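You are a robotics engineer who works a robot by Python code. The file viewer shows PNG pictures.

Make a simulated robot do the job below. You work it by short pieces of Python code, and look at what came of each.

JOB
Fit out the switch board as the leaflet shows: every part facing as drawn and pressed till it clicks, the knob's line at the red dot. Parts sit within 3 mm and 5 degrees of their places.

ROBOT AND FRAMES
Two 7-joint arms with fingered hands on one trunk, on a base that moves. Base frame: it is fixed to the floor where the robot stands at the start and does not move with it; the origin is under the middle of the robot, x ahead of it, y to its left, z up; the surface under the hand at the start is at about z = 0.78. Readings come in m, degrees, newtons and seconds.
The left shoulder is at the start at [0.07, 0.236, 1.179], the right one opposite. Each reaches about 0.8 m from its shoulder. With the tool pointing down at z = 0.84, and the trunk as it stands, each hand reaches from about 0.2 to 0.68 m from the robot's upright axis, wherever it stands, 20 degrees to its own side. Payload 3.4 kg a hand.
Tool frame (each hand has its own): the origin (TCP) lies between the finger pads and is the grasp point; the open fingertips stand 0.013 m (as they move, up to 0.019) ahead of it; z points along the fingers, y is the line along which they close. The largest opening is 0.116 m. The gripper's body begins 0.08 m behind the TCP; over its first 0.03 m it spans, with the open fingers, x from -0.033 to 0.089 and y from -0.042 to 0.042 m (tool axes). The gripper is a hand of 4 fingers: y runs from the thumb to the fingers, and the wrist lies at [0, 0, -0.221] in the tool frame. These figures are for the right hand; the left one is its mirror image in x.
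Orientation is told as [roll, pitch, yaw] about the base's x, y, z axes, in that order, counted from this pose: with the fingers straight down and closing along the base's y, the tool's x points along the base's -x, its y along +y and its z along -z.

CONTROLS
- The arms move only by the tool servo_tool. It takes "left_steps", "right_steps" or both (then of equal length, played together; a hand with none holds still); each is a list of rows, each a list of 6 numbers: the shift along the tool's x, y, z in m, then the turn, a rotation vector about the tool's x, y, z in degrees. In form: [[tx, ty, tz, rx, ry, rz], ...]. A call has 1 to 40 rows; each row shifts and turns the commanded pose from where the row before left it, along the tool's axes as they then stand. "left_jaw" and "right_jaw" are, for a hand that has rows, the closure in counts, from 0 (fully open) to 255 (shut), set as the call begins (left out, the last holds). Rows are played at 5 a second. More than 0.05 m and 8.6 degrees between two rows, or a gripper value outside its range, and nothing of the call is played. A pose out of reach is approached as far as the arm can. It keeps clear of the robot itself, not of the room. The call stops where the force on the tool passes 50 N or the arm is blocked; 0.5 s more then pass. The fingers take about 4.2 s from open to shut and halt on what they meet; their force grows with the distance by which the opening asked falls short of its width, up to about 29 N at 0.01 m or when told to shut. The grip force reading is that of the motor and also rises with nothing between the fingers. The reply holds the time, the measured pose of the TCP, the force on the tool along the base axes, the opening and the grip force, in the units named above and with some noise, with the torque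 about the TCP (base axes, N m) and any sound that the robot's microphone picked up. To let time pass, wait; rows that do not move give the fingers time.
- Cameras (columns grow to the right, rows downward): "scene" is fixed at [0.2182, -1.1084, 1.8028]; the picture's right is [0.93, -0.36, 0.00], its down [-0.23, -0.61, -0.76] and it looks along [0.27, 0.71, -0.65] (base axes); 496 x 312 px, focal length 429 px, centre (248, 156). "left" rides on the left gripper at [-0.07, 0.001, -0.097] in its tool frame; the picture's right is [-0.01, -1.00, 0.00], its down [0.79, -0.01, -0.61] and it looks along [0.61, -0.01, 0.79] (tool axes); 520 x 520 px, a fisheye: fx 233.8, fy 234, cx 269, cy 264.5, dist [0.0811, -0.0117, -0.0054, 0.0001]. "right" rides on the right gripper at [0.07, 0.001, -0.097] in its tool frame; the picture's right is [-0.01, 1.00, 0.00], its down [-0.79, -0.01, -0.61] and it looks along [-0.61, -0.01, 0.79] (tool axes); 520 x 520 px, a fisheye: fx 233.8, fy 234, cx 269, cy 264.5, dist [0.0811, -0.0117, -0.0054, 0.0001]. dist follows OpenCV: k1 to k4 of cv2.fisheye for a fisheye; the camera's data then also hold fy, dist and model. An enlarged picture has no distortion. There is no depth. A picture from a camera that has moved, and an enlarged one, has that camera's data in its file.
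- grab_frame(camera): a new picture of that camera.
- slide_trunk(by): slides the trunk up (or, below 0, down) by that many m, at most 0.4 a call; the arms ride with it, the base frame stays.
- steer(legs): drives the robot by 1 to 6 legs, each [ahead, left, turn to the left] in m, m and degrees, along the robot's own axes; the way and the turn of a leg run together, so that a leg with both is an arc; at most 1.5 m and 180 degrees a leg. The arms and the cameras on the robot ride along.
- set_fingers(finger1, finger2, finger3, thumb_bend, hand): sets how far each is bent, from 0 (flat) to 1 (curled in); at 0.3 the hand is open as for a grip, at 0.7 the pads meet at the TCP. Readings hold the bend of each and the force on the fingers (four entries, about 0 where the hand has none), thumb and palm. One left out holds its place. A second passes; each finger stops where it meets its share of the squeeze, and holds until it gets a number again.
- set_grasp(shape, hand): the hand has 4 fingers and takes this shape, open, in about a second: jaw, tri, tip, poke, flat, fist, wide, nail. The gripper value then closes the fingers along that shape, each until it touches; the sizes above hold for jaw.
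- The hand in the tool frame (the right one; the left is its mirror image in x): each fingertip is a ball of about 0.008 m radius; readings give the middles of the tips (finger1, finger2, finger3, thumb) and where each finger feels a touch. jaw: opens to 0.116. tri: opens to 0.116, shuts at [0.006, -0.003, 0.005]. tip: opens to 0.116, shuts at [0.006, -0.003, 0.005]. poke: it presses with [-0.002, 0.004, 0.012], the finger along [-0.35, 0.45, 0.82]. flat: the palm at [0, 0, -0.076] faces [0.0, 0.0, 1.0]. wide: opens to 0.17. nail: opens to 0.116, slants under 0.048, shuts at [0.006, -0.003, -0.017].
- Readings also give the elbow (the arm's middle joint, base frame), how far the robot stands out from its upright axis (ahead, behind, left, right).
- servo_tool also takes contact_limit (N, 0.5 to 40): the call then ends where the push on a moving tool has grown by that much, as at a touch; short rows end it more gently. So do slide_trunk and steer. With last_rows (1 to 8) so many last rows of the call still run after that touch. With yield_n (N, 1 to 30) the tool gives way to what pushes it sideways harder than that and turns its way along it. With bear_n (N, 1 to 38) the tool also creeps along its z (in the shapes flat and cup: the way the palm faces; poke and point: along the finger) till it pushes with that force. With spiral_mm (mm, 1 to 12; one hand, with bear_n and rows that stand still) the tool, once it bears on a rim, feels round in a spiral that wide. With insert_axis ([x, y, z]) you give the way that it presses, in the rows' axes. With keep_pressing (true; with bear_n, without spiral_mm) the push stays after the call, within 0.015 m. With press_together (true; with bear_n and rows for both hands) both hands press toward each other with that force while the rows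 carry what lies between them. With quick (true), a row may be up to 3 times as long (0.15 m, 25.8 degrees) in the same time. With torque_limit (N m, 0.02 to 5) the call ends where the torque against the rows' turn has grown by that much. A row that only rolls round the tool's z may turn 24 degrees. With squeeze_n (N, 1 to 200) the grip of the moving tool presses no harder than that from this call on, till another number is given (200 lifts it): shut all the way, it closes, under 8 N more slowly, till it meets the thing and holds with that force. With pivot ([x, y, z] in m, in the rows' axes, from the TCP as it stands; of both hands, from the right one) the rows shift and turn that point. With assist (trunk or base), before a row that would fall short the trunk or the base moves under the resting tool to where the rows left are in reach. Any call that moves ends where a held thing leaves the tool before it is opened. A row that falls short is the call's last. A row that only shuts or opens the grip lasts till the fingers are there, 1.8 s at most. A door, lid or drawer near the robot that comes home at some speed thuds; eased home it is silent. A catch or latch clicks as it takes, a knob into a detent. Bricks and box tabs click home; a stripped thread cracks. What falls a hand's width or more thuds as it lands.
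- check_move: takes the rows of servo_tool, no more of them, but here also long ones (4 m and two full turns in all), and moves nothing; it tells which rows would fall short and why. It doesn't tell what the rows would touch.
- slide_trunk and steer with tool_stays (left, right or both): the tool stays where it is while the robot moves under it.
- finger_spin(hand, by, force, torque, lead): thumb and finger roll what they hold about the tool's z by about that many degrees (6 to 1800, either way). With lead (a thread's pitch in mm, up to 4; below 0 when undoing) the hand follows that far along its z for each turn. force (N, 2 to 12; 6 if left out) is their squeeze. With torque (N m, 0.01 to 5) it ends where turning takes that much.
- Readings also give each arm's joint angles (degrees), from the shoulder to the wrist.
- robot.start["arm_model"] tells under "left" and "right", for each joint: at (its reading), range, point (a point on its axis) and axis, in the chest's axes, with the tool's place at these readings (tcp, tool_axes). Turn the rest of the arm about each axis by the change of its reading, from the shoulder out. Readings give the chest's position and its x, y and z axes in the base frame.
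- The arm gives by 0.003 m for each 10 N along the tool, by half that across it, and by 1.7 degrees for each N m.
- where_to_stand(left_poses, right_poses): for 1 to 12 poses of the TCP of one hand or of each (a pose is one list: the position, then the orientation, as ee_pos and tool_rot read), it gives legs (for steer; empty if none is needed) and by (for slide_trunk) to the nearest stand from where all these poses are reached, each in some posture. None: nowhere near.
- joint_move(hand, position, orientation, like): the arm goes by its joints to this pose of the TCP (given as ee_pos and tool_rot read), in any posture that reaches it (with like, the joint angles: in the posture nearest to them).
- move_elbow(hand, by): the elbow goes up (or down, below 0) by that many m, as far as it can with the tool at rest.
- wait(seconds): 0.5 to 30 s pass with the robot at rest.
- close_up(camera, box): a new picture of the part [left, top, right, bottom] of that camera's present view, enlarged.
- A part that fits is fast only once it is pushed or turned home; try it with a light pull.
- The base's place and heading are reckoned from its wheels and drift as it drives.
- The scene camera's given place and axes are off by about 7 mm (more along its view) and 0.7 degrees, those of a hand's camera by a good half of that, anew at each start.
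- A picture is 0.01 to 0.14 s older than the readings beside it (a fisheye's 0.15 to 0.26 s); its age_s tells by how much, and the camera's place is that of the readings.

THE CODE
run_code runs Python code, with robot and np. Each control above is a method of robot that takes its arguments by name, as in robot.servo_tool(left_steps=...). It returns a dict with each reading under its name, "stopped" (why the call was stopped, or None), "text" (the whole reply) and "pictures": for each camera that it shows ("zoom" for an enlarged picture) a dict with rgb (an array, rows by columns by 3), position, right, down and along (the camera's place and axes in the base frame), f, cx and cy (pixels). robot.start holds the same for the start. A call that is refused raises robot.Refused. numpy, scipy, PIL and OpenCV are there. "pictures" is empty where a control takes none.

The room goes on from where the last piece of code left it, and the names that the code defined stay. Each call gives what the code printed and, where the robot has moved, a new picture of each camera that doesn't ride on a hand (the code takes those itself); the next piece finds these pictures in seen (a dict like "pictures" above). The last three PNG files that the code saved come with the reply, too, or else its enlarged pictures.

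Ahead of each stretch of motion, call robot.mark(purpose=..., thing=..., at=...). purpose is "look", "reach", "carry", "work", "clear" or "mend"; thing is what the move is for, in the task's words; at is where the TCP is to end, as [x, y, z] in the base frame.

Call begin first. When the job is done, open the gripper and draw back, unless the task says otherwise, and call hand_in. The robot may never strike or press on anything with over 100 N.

Request:
begin()

```text
The code runs in /workdir/runs/start0.
time_s: 0.0
left_ee_pos: [0.4355, 0.118, 1.0637]
left_tool_rot: [0.1, 0.0, 0.0]
left_contact_force: [1.1, 0.0, 0.3]
left_ft_torque: [-0.01, 0.02, 0.0]
left_width: 0.1157
left_grasp_force: 0.0
left_shape: jaw
left_bend: [0.3, 0.3, 0.3, 0.3]
left_finger forces: [0.0, 0.1, 0.0, 0.0, 0.1, 0.0]
left_fingertips: [[-0.0189, 0.0653, 0.0049], [0.0186, 0.0663, 0.0056], [0.0197, -0.0659, 0.0046], [-0.0186, -0.0662, 0.0054]]
left_joint angles: [84.2, 34.8, -64.2, 105.7, -88.7, 112.9, -20.0]
left_elbow: [0.3091, 0.3738, 1.1674]
right_ee_pos: [0.4466, -0.2022, 1.0686]
right_tool_rot: [0.0, 0.1, 0.0]
right_contact_force: [0.5, 0.5, -0.1]
right_ft_torque: [0.02, 0.0, 0.0]
right_width: 0.1159
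right_grasp_force: 0.0
right_shape: jaw
right_bend: [0.3, 0.3, 0.3, 0.3]
right_finger forces: [0.1, 0.0, 0.0, 0.0, 0.1, 0.1]
right_fingertips: [[0.0186, 0.0659, 0.0049], [-0.0187, 0.066, 0.0047], [-0.0184, -0.0657, 0.0051], [0.0189, -0.0654, 0.0053]]
right_joint angles: [80.9, 47.0, -58.8, 106.9, -89.0, 115.2, 148.3]
right_elbow: [0.2753, -0.4169, 1.1611]
trunk travel left (down, up): [-0.685, 0.255]
robot x, y, heading: [0.0014, -0.001, 0.1]
stands out: [0.53, 0.263, 0.442, 0.495]
chest position: [0.0031, -0.0004, 1.1786]
chest axes: [[1.0, 0.0, -0.0029], [0.0, 1.0, 0.0003], [0.0029, -0.0003, 1.0]]
at 0 s; pictures: scene
```

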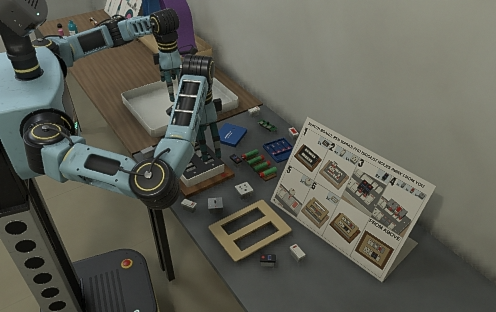

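```python
from PIL import Image
import json
def sv(p,name,scale=1):
    im=Image.fromarray(p['rgb'])
    if scale!=1: im=im.resize((int(im.width*scale),int(im.height*scale)),Image.LANCZOS)
    im.save(name)
print(robot.start.keys())
r=robot.close_up(camera='scene',box=[268,110,440,290])
print(r['text']); z=r['pictures']['zoom']; print(z['rgb'].shape,{k:v for k,v in z.items() if k!='rgb'})
sv(z,'leaf.png')
for c in ['left','right']:
    r=robot.grab_frame(camera=c); p=r['pictures'][c]; print({k:v for k,v in p.items() if k!='rgb'}); sv(p,c+'.png',2)
```

```text
dict_keys(['stopped', 'text', 'time_s', 'left_ee_pos', 'left_tool_rot', 'left_contact_force', 'left_ft_torque', 'left_width', 'left_grasp_force', 'left_shape', 'left_bend', 'left_finger forces', 'left_fingertips', 'left_joint angles', 'left_elbow', 'right_ee_pos', 'right_tool_rot', 'right_contact_force', 'right_ft_torque', 'right_width', 'right_grasp_force', 'right_shape', 'right_bend', 'right_finger forces', 'right_fingertips', 'right_joint angles', 'right_elbow', 'trunk travel left (down, up)', 'robot x, y, heading', 'stands out', 'chest position', 'chest axes', 'pictures', 'arm_model'])
1.73 times; it has an f, cx and cy of its own
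(312, 496, 3) {'position': array([ 0.2182, -1.1084,  1.8028]), 'right': array([ 0.9343, -0.3564,  0.    ]), 'down': array([-0.2315, -0.607 , -0.7603]), 'along': array([ 0.271 ,  0.7103, -0.6496]), 'f': 742.9, 'cx': 66.1, 'cy': 79.7, 'age_s': 0.033}
{'position': array([0.5066, 0.1192, 1.1624]), 'right': array([ 0.0088, -1.    , -0.0023]), 'down': array([-0.7942, -0.0084,  0.6075]), 'along': array([-0.6075, -0.0034, -0.7943]), 'f': 233.8, 'cx': 269.0, 'cy': 264.5, 'fy': 234.0, 'dist': array([ 0.0811, -0.0117, -0.0054,  0.0001]), 'model': 'fisheye', 'age_s': 0.192}
{'position': array([ 0.3768, -0.199 ,  1.1649]), 'right': array([0.0096, 1.    , 0.0018]), 'down': array([ 0.7955, -0.0087,  0.6059]), 'along': array([ 0.6059, -0.0044, -0.7956]), 'f': 233.8, 'cx': 269.0, 'cy': 264.5, 'fy': 234.0, 'dist': array([ 0.0811, -0.0117, -0.0054,  0.0001]), 'model': 'fisheye', 'age_s': 0.199}
at 0 s; pictures: leaf.png, left.png, right.png
```

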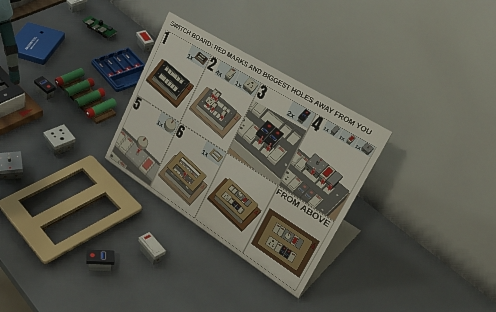

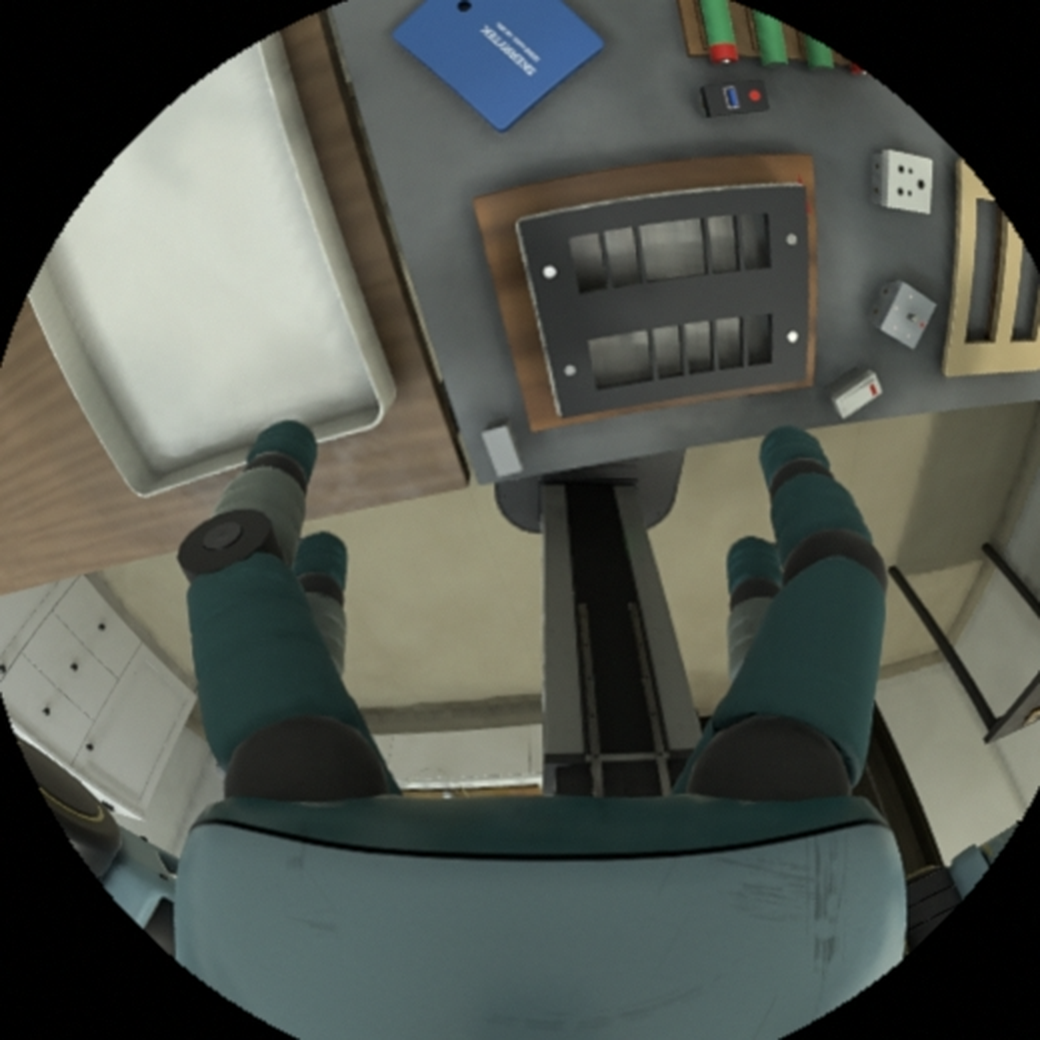

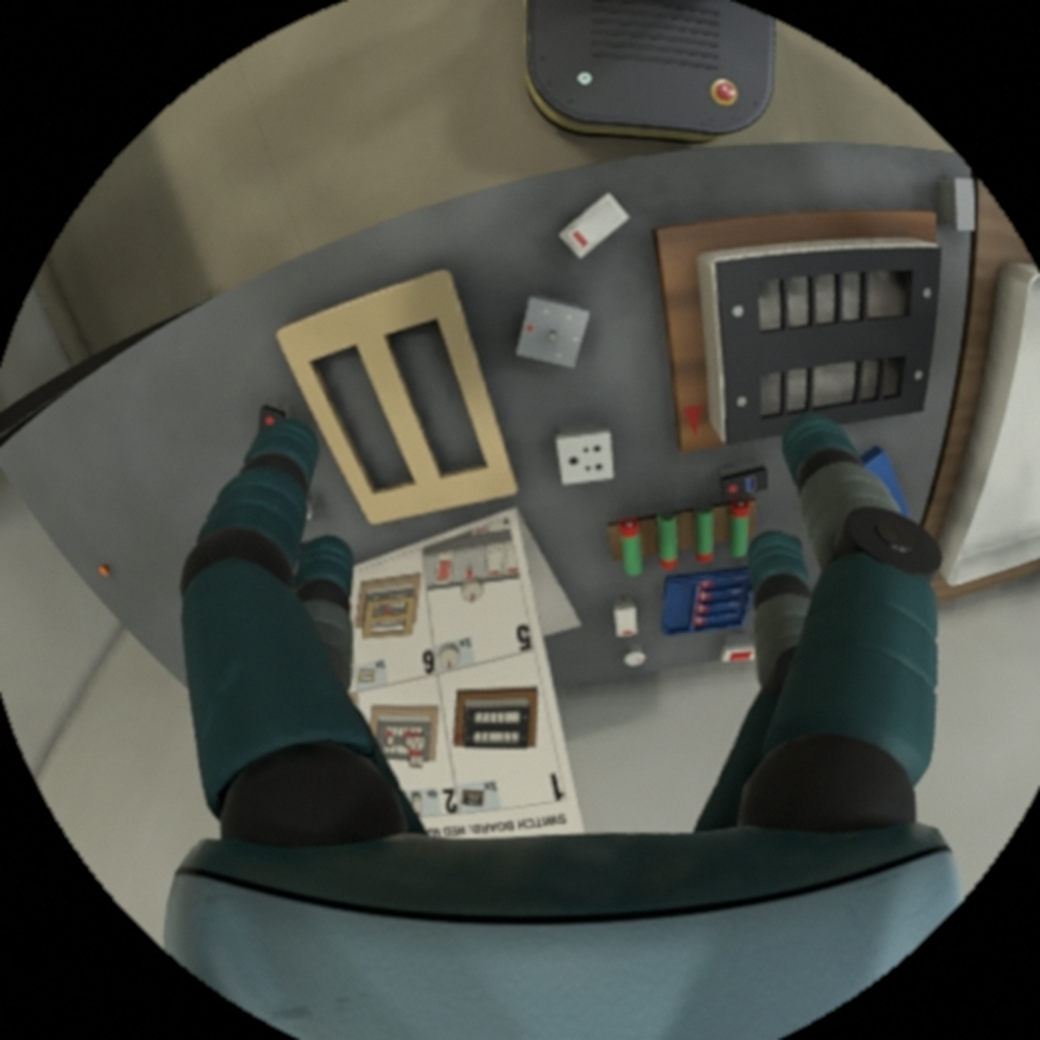

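```python
import cv2
def cu(cam,box):
    r=robot.close_up(camera=cam,box=[float(b) for b in box]); return r['pictures']['zoom']
# build a 6x mosaic of scene camera over the leaflet
def mosaic(cam,l,t,rr,b,S=6,n=1):
    W=int((rr-l)*S);H=int((b-t)*S)
    acc=np.zeros((H,W,3));wt=np.zeros((H,W,1))
    bw,bh=496/S,312/S
    xs=np.arange(l,rr,bw*0.9); ys=np.arange(t,b,bh*0.9)
    for x in xs:
        for y in ys:
            x0=min(x,496-bw);y0=min(y,312-bh)
            for k in range(n):
                z=cu(cam,[x0,y0,x0+bw,y0+bh])
                u,v=np.meshgrid(np.arange(W),np.arange(H))
                X=((u+0.5)/S+l-248)/429; Y=((v+0.5)/S+t-156)/429
                mx=(X*z['f']+z['cx']-0.5).astype(np.float32); my=(Y*z['f']+z['cy']-0.5).astype(np.float32)
                m=((mx>=0)&(mx<=495)&(my>=0)&(my<=311))[...,None]
                acc+=cv2.remap(z['rgb'],mx,my,cv2.INTER_CUBIC)*m; wt+=m
    return (acc/np.maximum(wt,1)).astype(np.uint8)
M=mosaic('scene',265,110,440,290,n=2)
Image.fromarray(M).save('leafM.png')
```

```text
at 0 s; pictures: leafM.png
```

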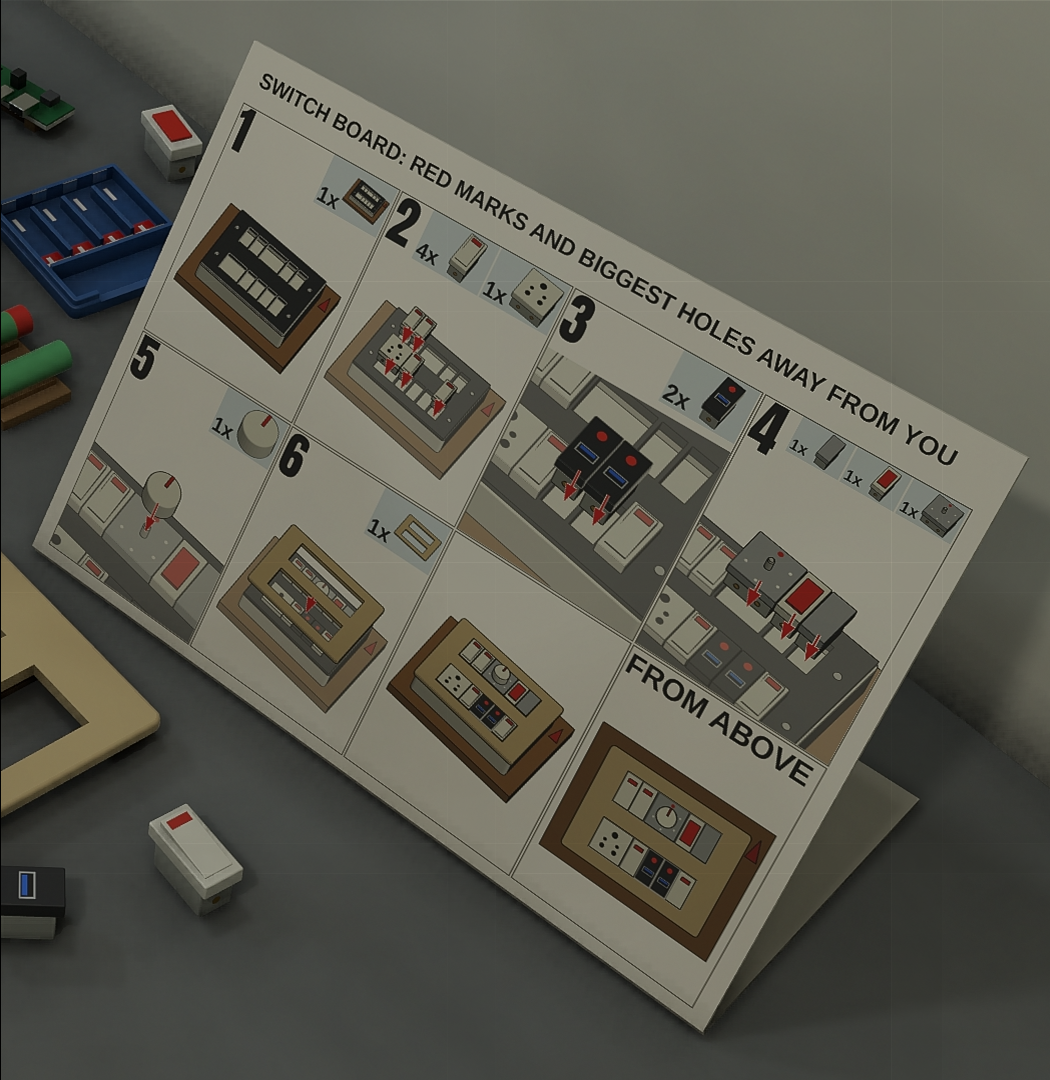

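```python
src=np.float32([[254,41],[1028,459],[703,1032],[33,546]]);dst=np.float32([[0,0],[1600,0],[1600,1130],[0,1130]])
Hm=cv2.getPerspectiveTransform(src,dst)
L=cv2.warpPerspective(M,Hm,(1600,1130),flags=cv2.INTER_CUBIC)
L=np.clip(L*1.6,0,255).astype(np.uint8)
Image.fromarray(L).save('leafR.png')
Image.fromarray(L[600:1130,1150:1600]).resize((900,1060),Image.LANCZOS).save('leafR2.png')
M2=mosaic('scene',140,95,320,275,n=1)
Image.fromarray(np.clip(M2*1.4,0,255).astype(np.uint8)).save('tab.png')
```

```text
at 0 s; pictures: leafR.png, leafR2.png, tab.png
```

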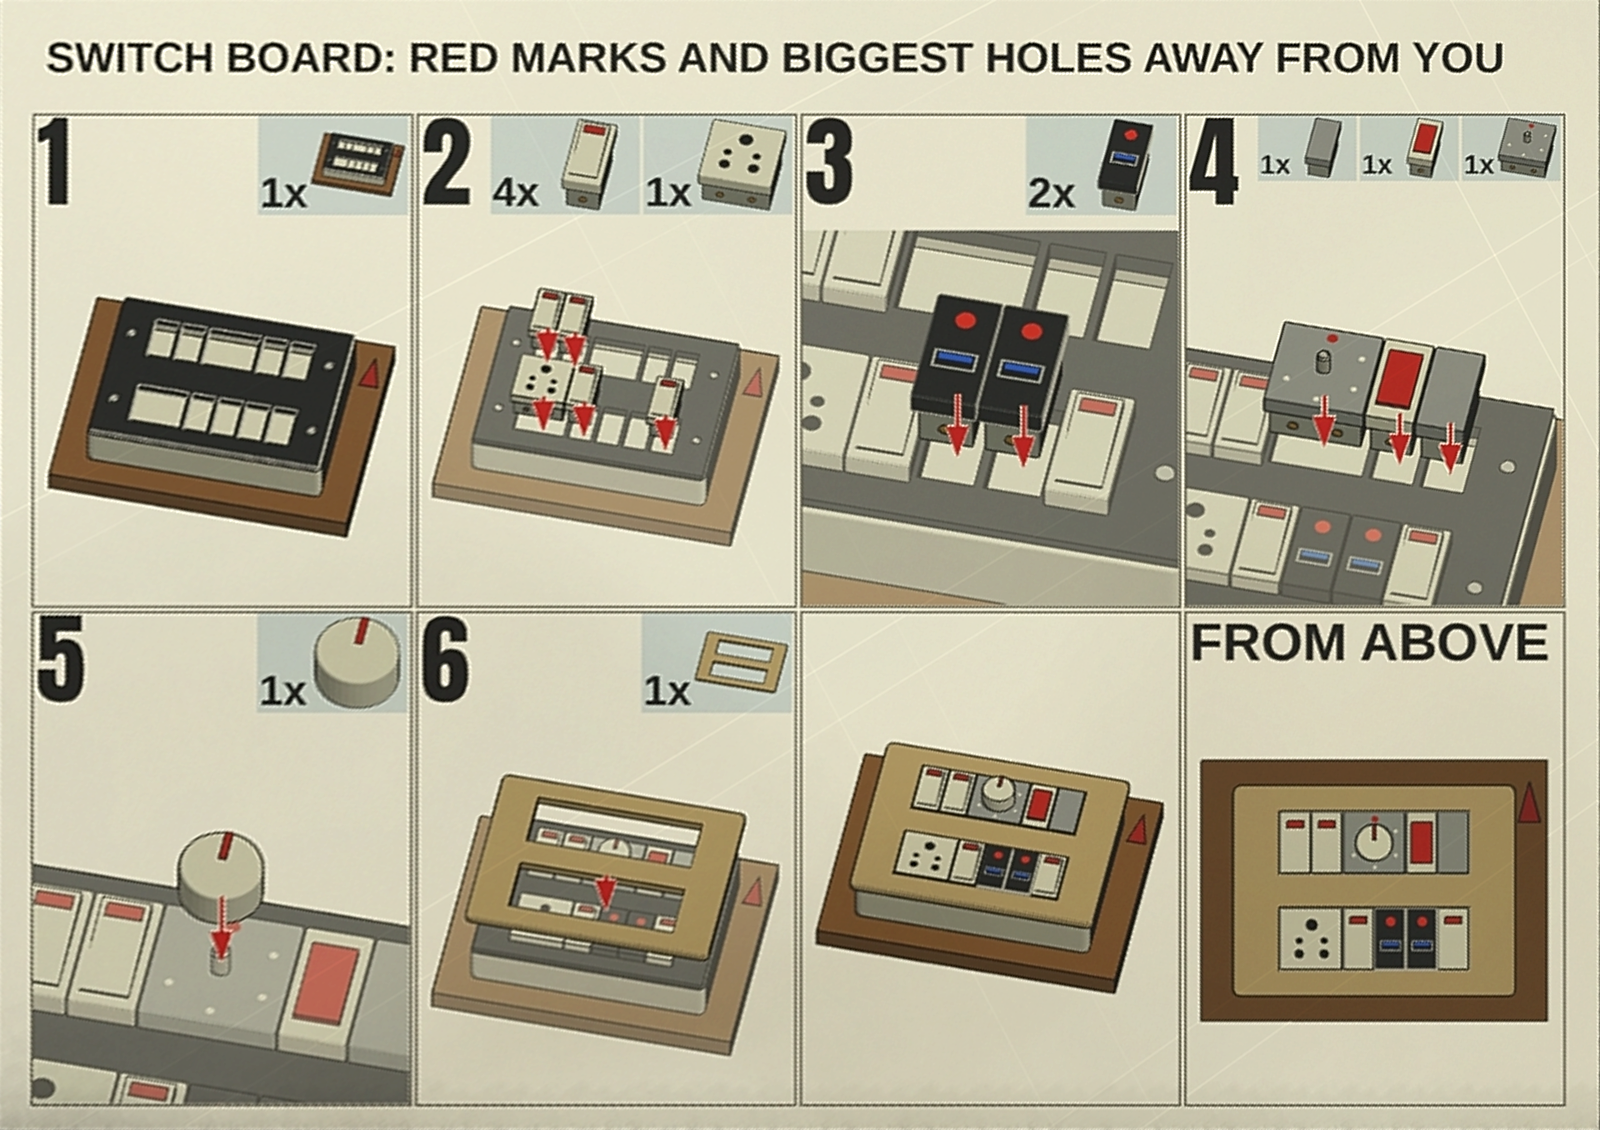

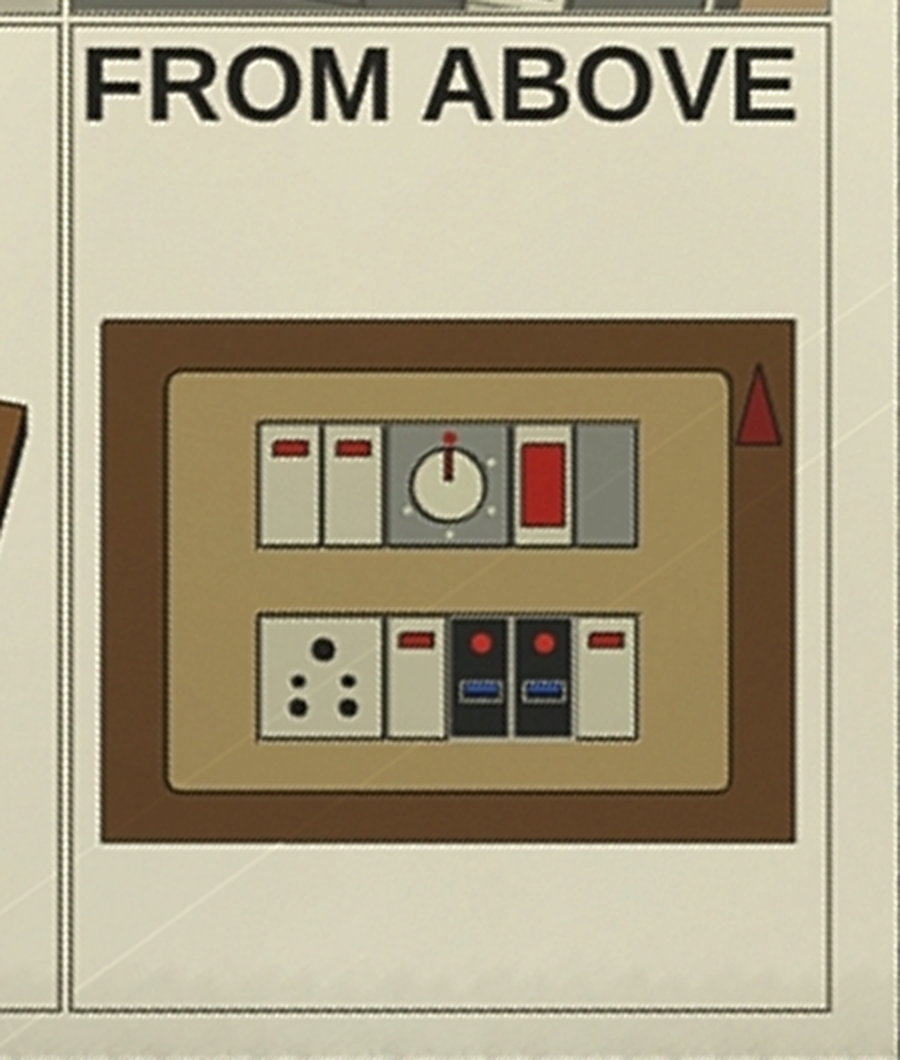

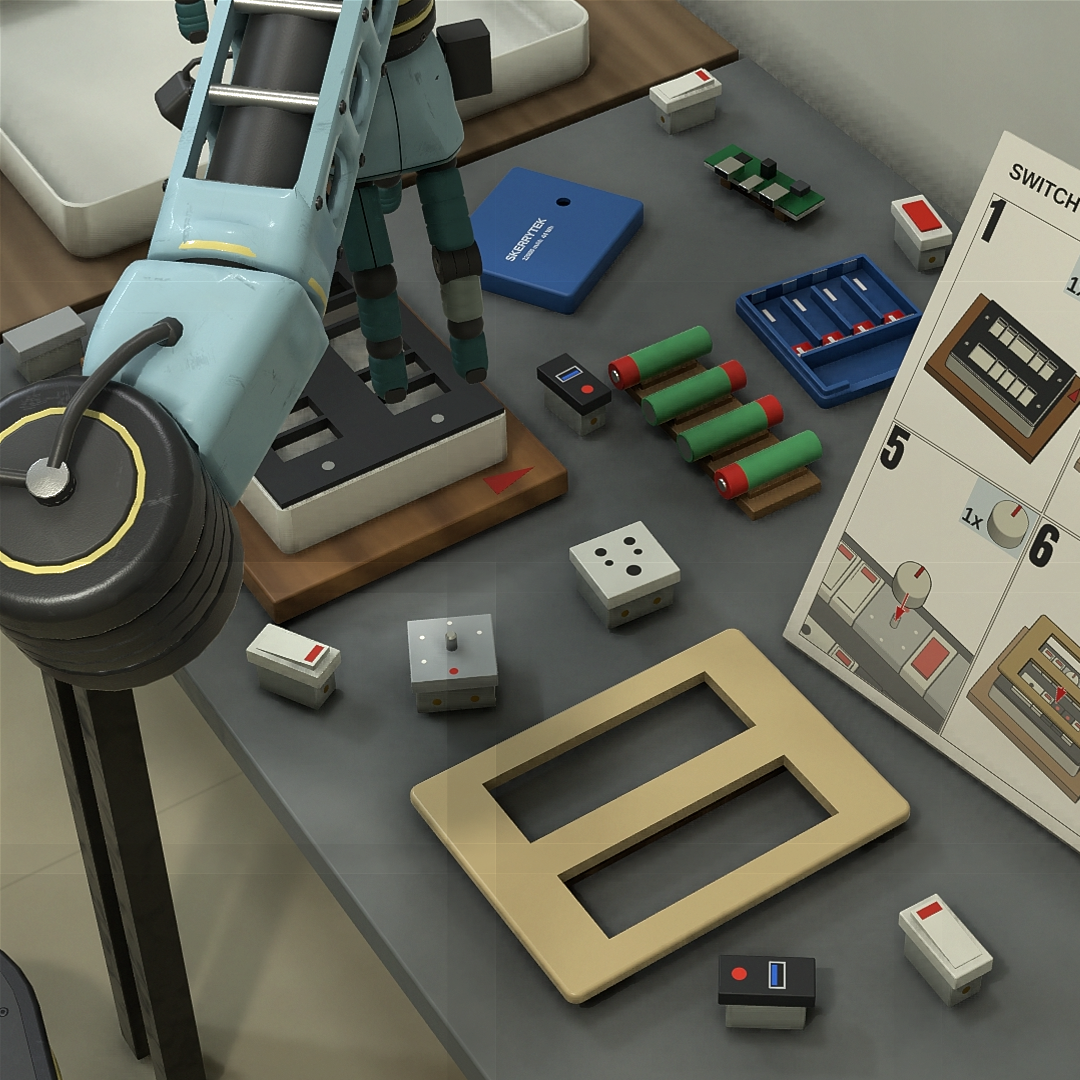

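```python
z=cu('right',[300,80,490,270]); print(z['rgb'].shape,{k:v for k,v in z.items() if k!='rgb'}); sv(z,'a.png',2)
z=cu('left',[230,50,420,240]); print(z['rgb'].shape,{k:v for k,v in z.items() if k!='rgb'}); sv(z,'b.png',2)
z=cu('right',[270,230,400,360]); print(z['rgb'].shape,{k:v for k,v in z.items() if k!='rgb'}); sv(z,'c.png',2)
print(json.dumps(robot.start['arm_model'],default=lambda o:o.tolist()))
```

```text
(520, 520, 3) {'position': array([ 0.3768, -0.199 ,  1.1649]), 'right': array([0.0096, 1.    , 0.0018]), 'down': array([ 0.7955, -0.0087,  0.6059]), 'along': array([ 0.6059, -0.0044, -0.7956]), 'f': 239.0, 'cx': 7.3, 'cy': 512.4, 'age_s': 0.199}
(520, 520, 3) {'position': array([0.5066, 0.1192, 1.1624]), 'right': array([ 0.0088, -1.    , -0.0023]), 'down': array([-0.7942, -0.0084,  0.6075]), 'along': array([-0.6075, -0.0034, -0.7943]), 'f': 394.2, 'cx': 105.1, 'cy': 561.5, 'age_s': 0.192}
(520, 520, 3) {'position': array([ 0.3768, -0.199 ,  1.1649]), 'right': array([0.0096, 1.    , 0.0018]), 'down': array([ 0.7955, -0.0087,  0.6059]), 'along': array([ 0.6059, -0.0044, -0.7956]), 'f': 816.2, 'cx': -3.6, 'cy': 135.1, 'age_s': 0.199}
{"left": {"at": [84.24, 34.85, -64.17, 105.75, -88.66, 112.94, -19.97], "range": [[-66.0, 170.0], [-23.0, 147.0], [-147.0, 147.0], [2.0, 144.0], [-164.0, 164.0], [-115.0, 115.0], [-172.0, 172.0]], "point": [[0.0665, 0.1696, 0.0002], [0.0665, 0.2365, 0.0002], [0.1335, 0.2833, -0.0064], [0.3058, 0.3716, -0.0107], [0.3629, 0.2975, 0.0281], [0.4273, 0.1188, 0.1088], [0.4276, 0.1188, 0.0538]], "axis": [[0.0, -1.0, 0.0003], [0.0973, 0.0003, 0.9953], [-0.8168, -0.5714, 0.0801], [0.1602, -0.3579, -0.9199], [-0.3118, 0.8659, -0.3912], [0.94, 0.341, 0.0056], [-0.0058, -0.0004, 1.0]], "slides": [false, false, false, false, false, false, false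], "tcp": [0.4286, 0.1189, -0.1126], "tool_axes": [[-1.0, 0.0005, -0.0058], [0.0005, 1.0, 0.0004], [0.0058, 0.0004, -1.0]]}, "right": {"at": [80.93, 47.04, -58.76, 106.88, -89.01, 115.22, 148.34], "range": [[-66.0, 170.0], [-23.0, 147.0], [-147.0, 147.0], [2.0, 144.0], [-164.0, 164.0], [-115.0, 115.0], [-172.0, 172.0]], "point": [[0.0665, -0.1688, 0.0003], [0.0665, -0.2357, 0.0004], [0.1218, -0.2958, -0.0083], [0.2707, -0.4192, -0.0165], [0.3409, -0.3596, 0.0256], [0.4385, -0.2007, 0.114], [0.4388, -0.2007, 0.059]], "axis": [[0.0, -1.0, 0.0003], [-0.1547, -0.0003, -0.988], [0.6733, -0.7319, -0.1052], [-0.2427, -0.3532, 0.9035], [0.4729, 0.7702, 0.428], [-0.8511, 0.525, -0.0044], [0.0049, -0.0004, -1.0]], "slides": [false, false, false, false, false, false, false], "tcp": [0.4396, -0.2007, -0.1074], "tool_axes": [[-1.0, 0.0001, -0.0049], [0.0001, 1.0, -0.0004], [0.0049, -0.0004, -1.0]]}}
at 0 s; pictures: a.png, b.png, c.png
```

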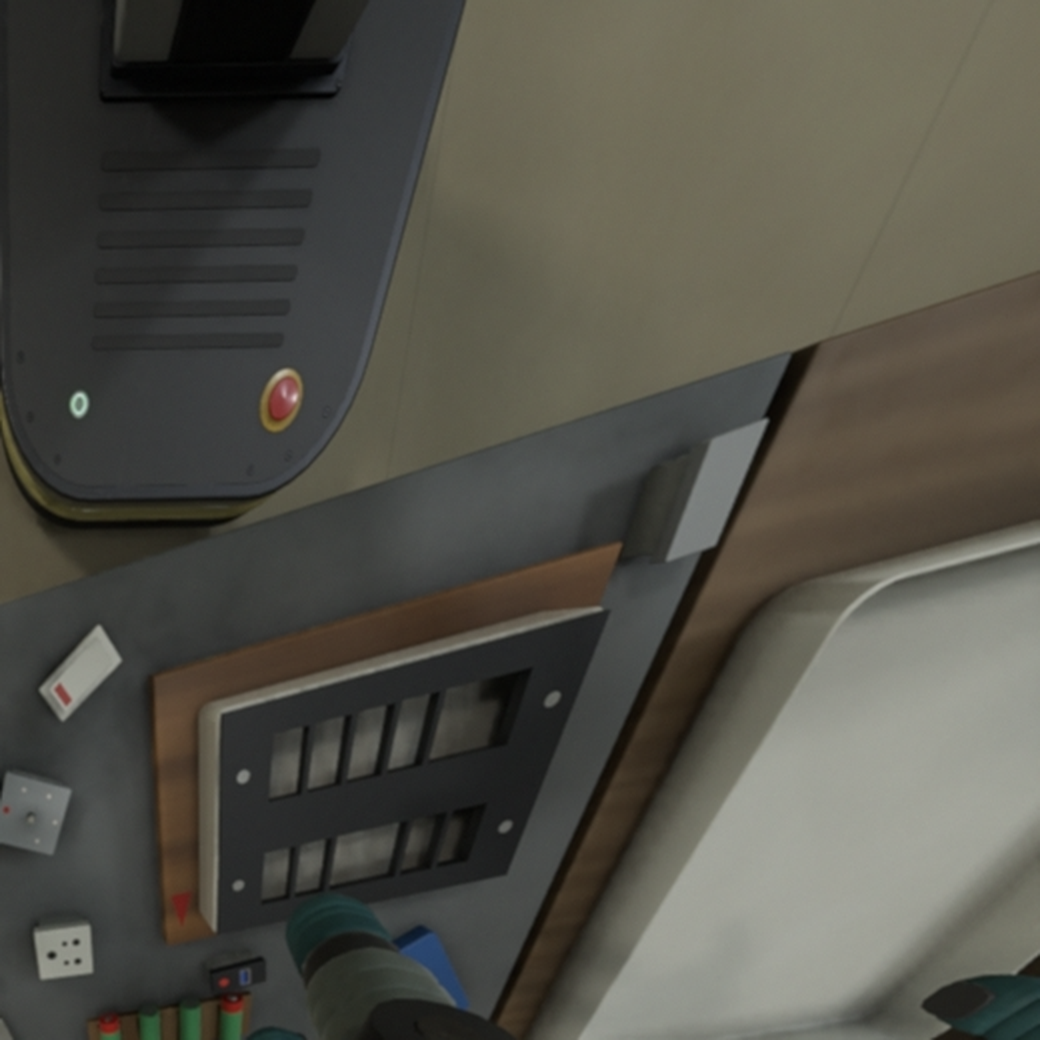

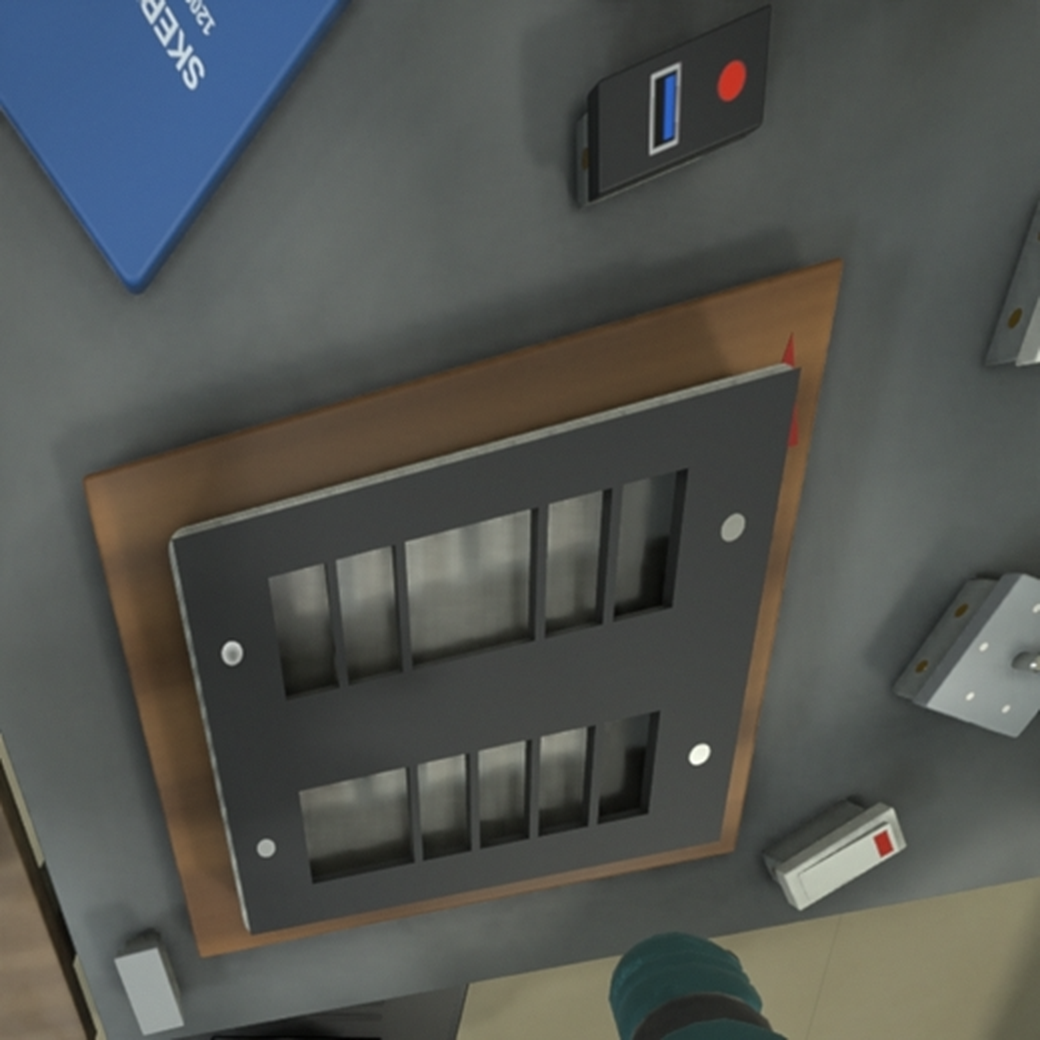

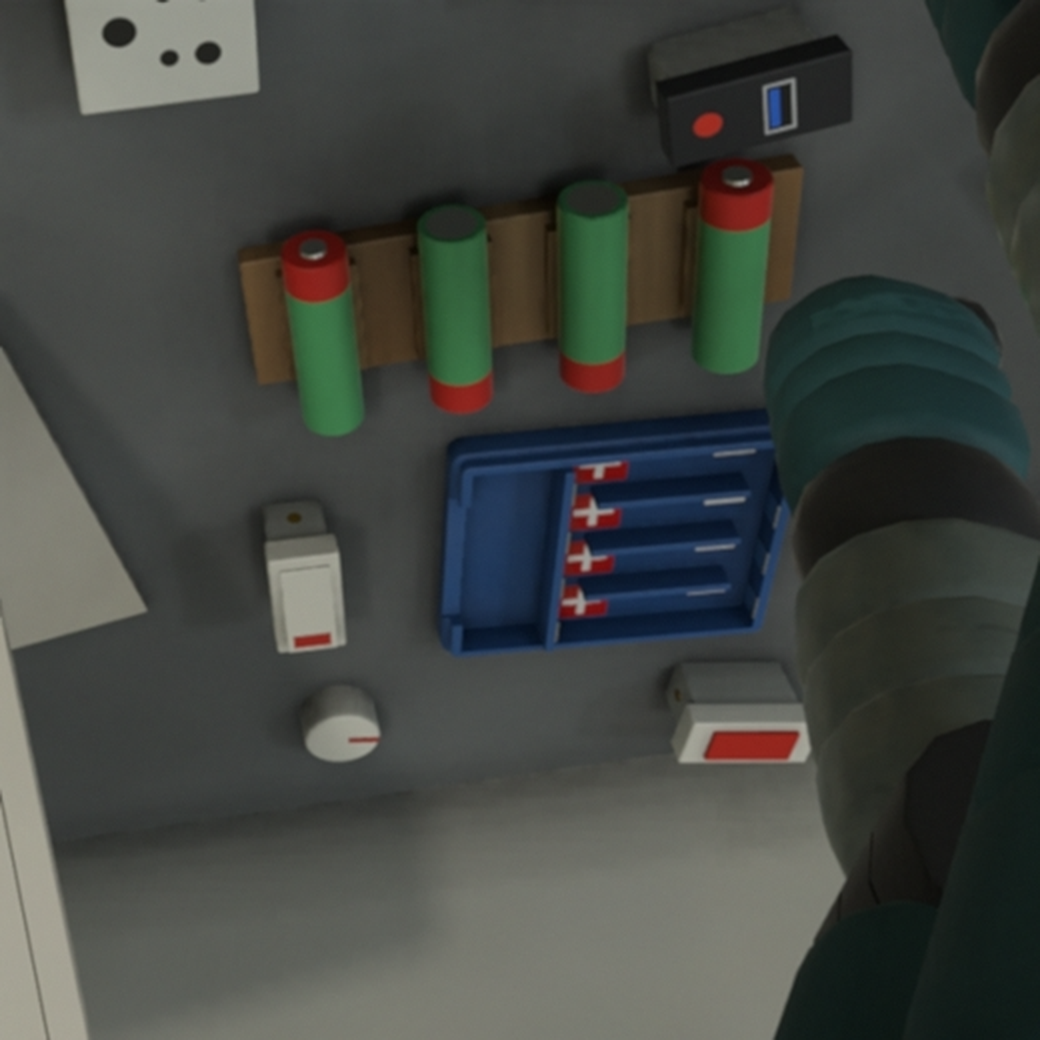

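```python
from scipy.spatial.transform import Rotation as Rot
from PIL import ImageDraw
def camR(p): 
    R=np.array([p['right'],p['down'],p['along']]).T
    U,_,Vt=np.linalg.svd(R); return U@Vt
def proj(P,p):
    P=np.asarray(P,float); c=(P-p['position'])@camR(p)
    if p.get('model')=='fisheye':
        r=np.hypot(c[...,0],c[...,1]); th=np.arctan2(r,c[...,2]); k=p['dist']
        td=th*(1+k[0]*th**2+k[1]*th**4+k[2]*th**6+k[3]*th**8)
        s=td/np.maximum(r,1e-9)
        return np.stack([c[...,0]*s*p['f']+p['cx'],c[...,1]*s*p['fy']+p['cy']],-1)
    zz=np.where(c[...,2]>1e-4,c[...,2],1e-4)
    return np.stack([c[...,0]/zz*p['f']+p['cx'],c[...,1]/zz*p['f']+p['cy']],-1)
def ray(uv,p):
    if p.get('model')=='fisheye':
        K=np.array([[p['f'],0,p['cx']],[0,p['fy'],p['cy']],[0,0,1]])
        q=cv2.fisheye.undistortPoints(np.array([[uv]],float),K,np.array(p['dist']))[0,0]
        d=np.array([q[0],q[1],1])
    else: d=np.array([(uv[0]-p['cx'])/p['f'],(uv[1]-p['cy'])/p['f'],1])
    d=camR(p)@d; return d/np.linalg.norm(d)
def hit(uv,p,z):
    d=ray(uv,p); o=p['position']; return o+d*(z-o[2])/d[2]
def tri(obs):
    A=np.zeros((3,3));b=np.zeros(3)
    for uv,p in obs:
        d=ray(uv,p);Mx=np.eye(3)-np.outer(d,d);A+=Mx;b+=Mx@p['position']
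    X=np.linalg.solve(A,b)
    return X,[round(float(np.linalg.norm(np.cross(X-p['position'],ray(uv,p))))*1000,1) for uv,p in obs]
def ortho(p,z,xr,yr,res=0.0005,grid=0.05,gain=1.3):
    # picture: up = +x, left = +y
    H=int(round((xr[1]-xr[0])/res));W=int(round((yr[1]-yr[0])/res))
    u,v=np.meshgrid(np.arange(W),np.arange(H))
    P=np.stack([xr[1]-(v+.5)*res,yr[1]-(u+.5)*res,np.full(u.shape,z)],-1)
    q=(proj(P,p)-0.5).astype(np.float32)
    im=cv2.remap(p['rgb'],q[...,0],q[...,1],cv2.INTER_CUBIC)
    im=np.clip(im*gain,0,255).astype(np.uint8)
    if not grid: return im
    I=Image.fromarray(im);d=ImageDraw.Draw(I,'RGBA')
    for x in np.arange(np.ceil(xr[0]/grid)*grid,xr[1],grid):
        vv=(xr[1]-x)/res; d.line([0,vv,W,vv],fill=(0,255,255,70)); d.text((2,vv),'%.3f'%x,fill=(255,255,0,255))
    for y in np.arange(np.ceil(yr[0]/grid)*grid,yr[1],grid):
        uu=(yr[1]-y)/res; d.line([uu,0,uu,H],fill=(0,255,255,70)); d.text((uu+2,2),'%.3f'%y,fill=(255,255,0,255))
    return np.array(I)
def gf(c): return robot.grab_frame(camera=c)['pictures'][c]
F0={c:gf(c) for c in ['scene','left','right']}
Image.fromarray(ortho(F0['right'],0.81,(0.2,0.9),(-0.65,0.25),0.0007)).save('a.png')
Mall=mosaic('scene',140,95,440,290,n=1)
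S0=dict(F0['scene']); S0.update(rgb=Mall,f=429*6,cx=(248-140)*6,cy=(156-95)*6)
print(F0['scene']['f'],F0['scene']['cx'])
Image.fromarray(ortho(S0,0.81,(0.2,0.9),(-0.65,0.25),0.0007)).save('b.png')
Image.fromarray(ortho(F0['left'],0.81,(0.2,0.9),(-0.65,0.25),0.0007)).save('c.png')
```

```text
428.6 248.0
at 0 s; pictures: a.png, b.png, c.png
```

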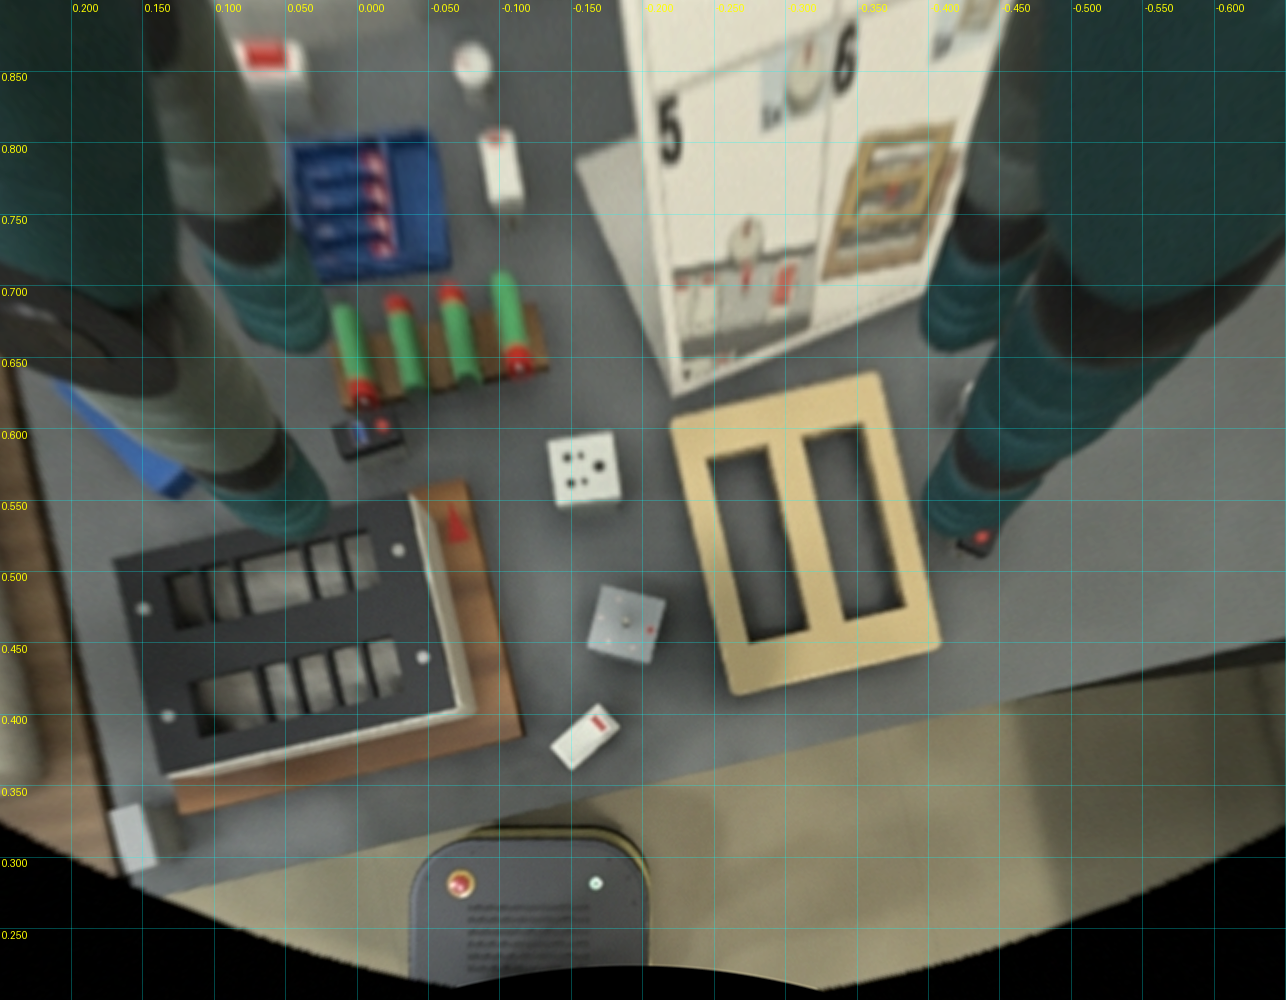

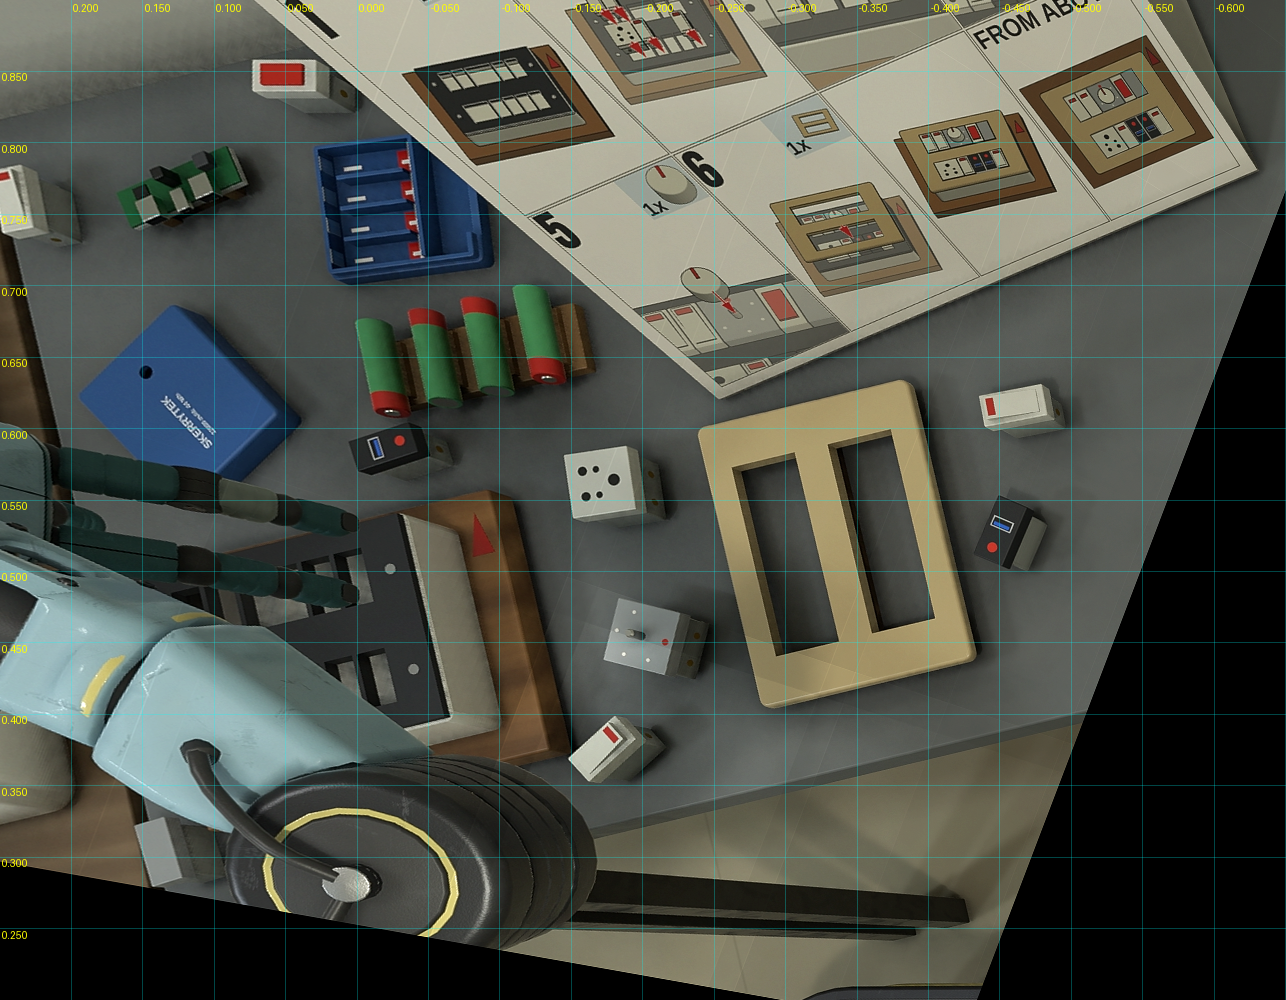

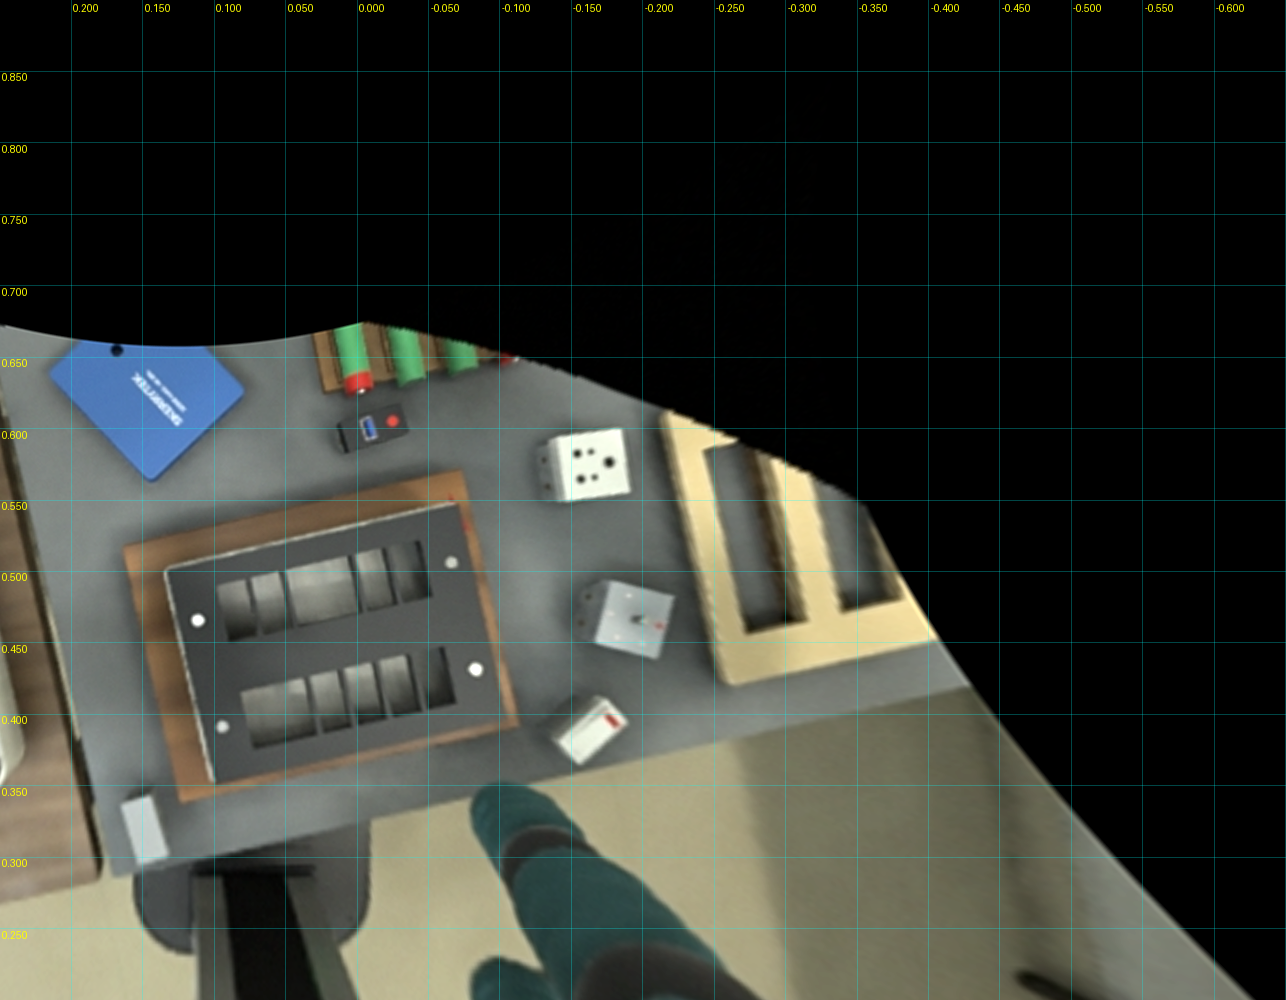

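```python
def zoom_at(cam,P,rad,base=None,minpx=None):
    b=base or gf(cam)
    P=np.asarray(P,float)
    offs=np.array([[1,0,0],[-1,0,0],[0,1,0],[0,-1,0],[0,0,.7],[0,0,-.7]])*rad
    q=proj(P+offs,b); c=proj(P,b)
    Hh,Ww=b['rgb'].shape[:2]
    h=max(np.abs(q-c).max(),(Hh/12 if minpx is None else minpx))
    w=h*Ww/Hh
    l,t=c[0]-w,c[1]-h
    l=min(max(l,0),Ww-2*w);t=min(max(t,0),Hh-2*h)
    return cu(cam,[max(l,0),max(t,0),min(l+2*w,Ww),min(t+2*h,Hh)])
def tile(ims,name,cols=2,scale=1):
    h=max(i.shape[0] for i in ims);w=max(i.shape[1] for i in ims)
    rows=(len(ims)+cols-1)//cols
    T=np.zeros((rows*h,cols*w,3),np.uint8)
    for k,i in enumerate(ims): T[(k//cols)*h:(k//cols)*h+i.shape[0],(k%cols)*w:(k%cols)*w+i.shape[1]]=i
    I=Image.fromarray(T)
    if scale!=1: I=I.resize((int(I.width*scale),int(I.height*scale)),Image.LANCZOS)
    I.save(name)
P0=dict(swA=(0.385,-0.16),swB=(0.62,-0.45),swC=(0.775,-0.10),swD=(0.765,0.25),sock=(0.572,-0.16),usb1=(0.598,-0.012),usb2=(0.535,-0.44),blank=(0.32,0.15),lamp=(0.85,0.06),reg=(0.463,-0.19),knob=(0.865,-0.08))
Z0={}
for c in F0:
    for k,v in P0.items():
        q=proj([*v,0.805],F0[c])
        if c!='scene' and np.hypot(q[0]-269,q[1]-264)>280: continue
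        Z0[c,k]=zoom_at(c,[*v,0.805],0.04,F0[c])
tile([Z0['scene',k]['rgb'] for k in P0 if k not in('swC','knob')],'a.png',3)
tile([Z0['right',k]['rgb'] for k in ['swA','swC','sock','usb1','blank','reg']],'b.png',3)
tile([Z0['left',k]['rgb'] for k in ['swA','sock','usb1','blank','reg'] if ('left',k) in Z0],'c.png',3)
```

```text
at 0 s; pictures: a.png, b.png, c.png
```

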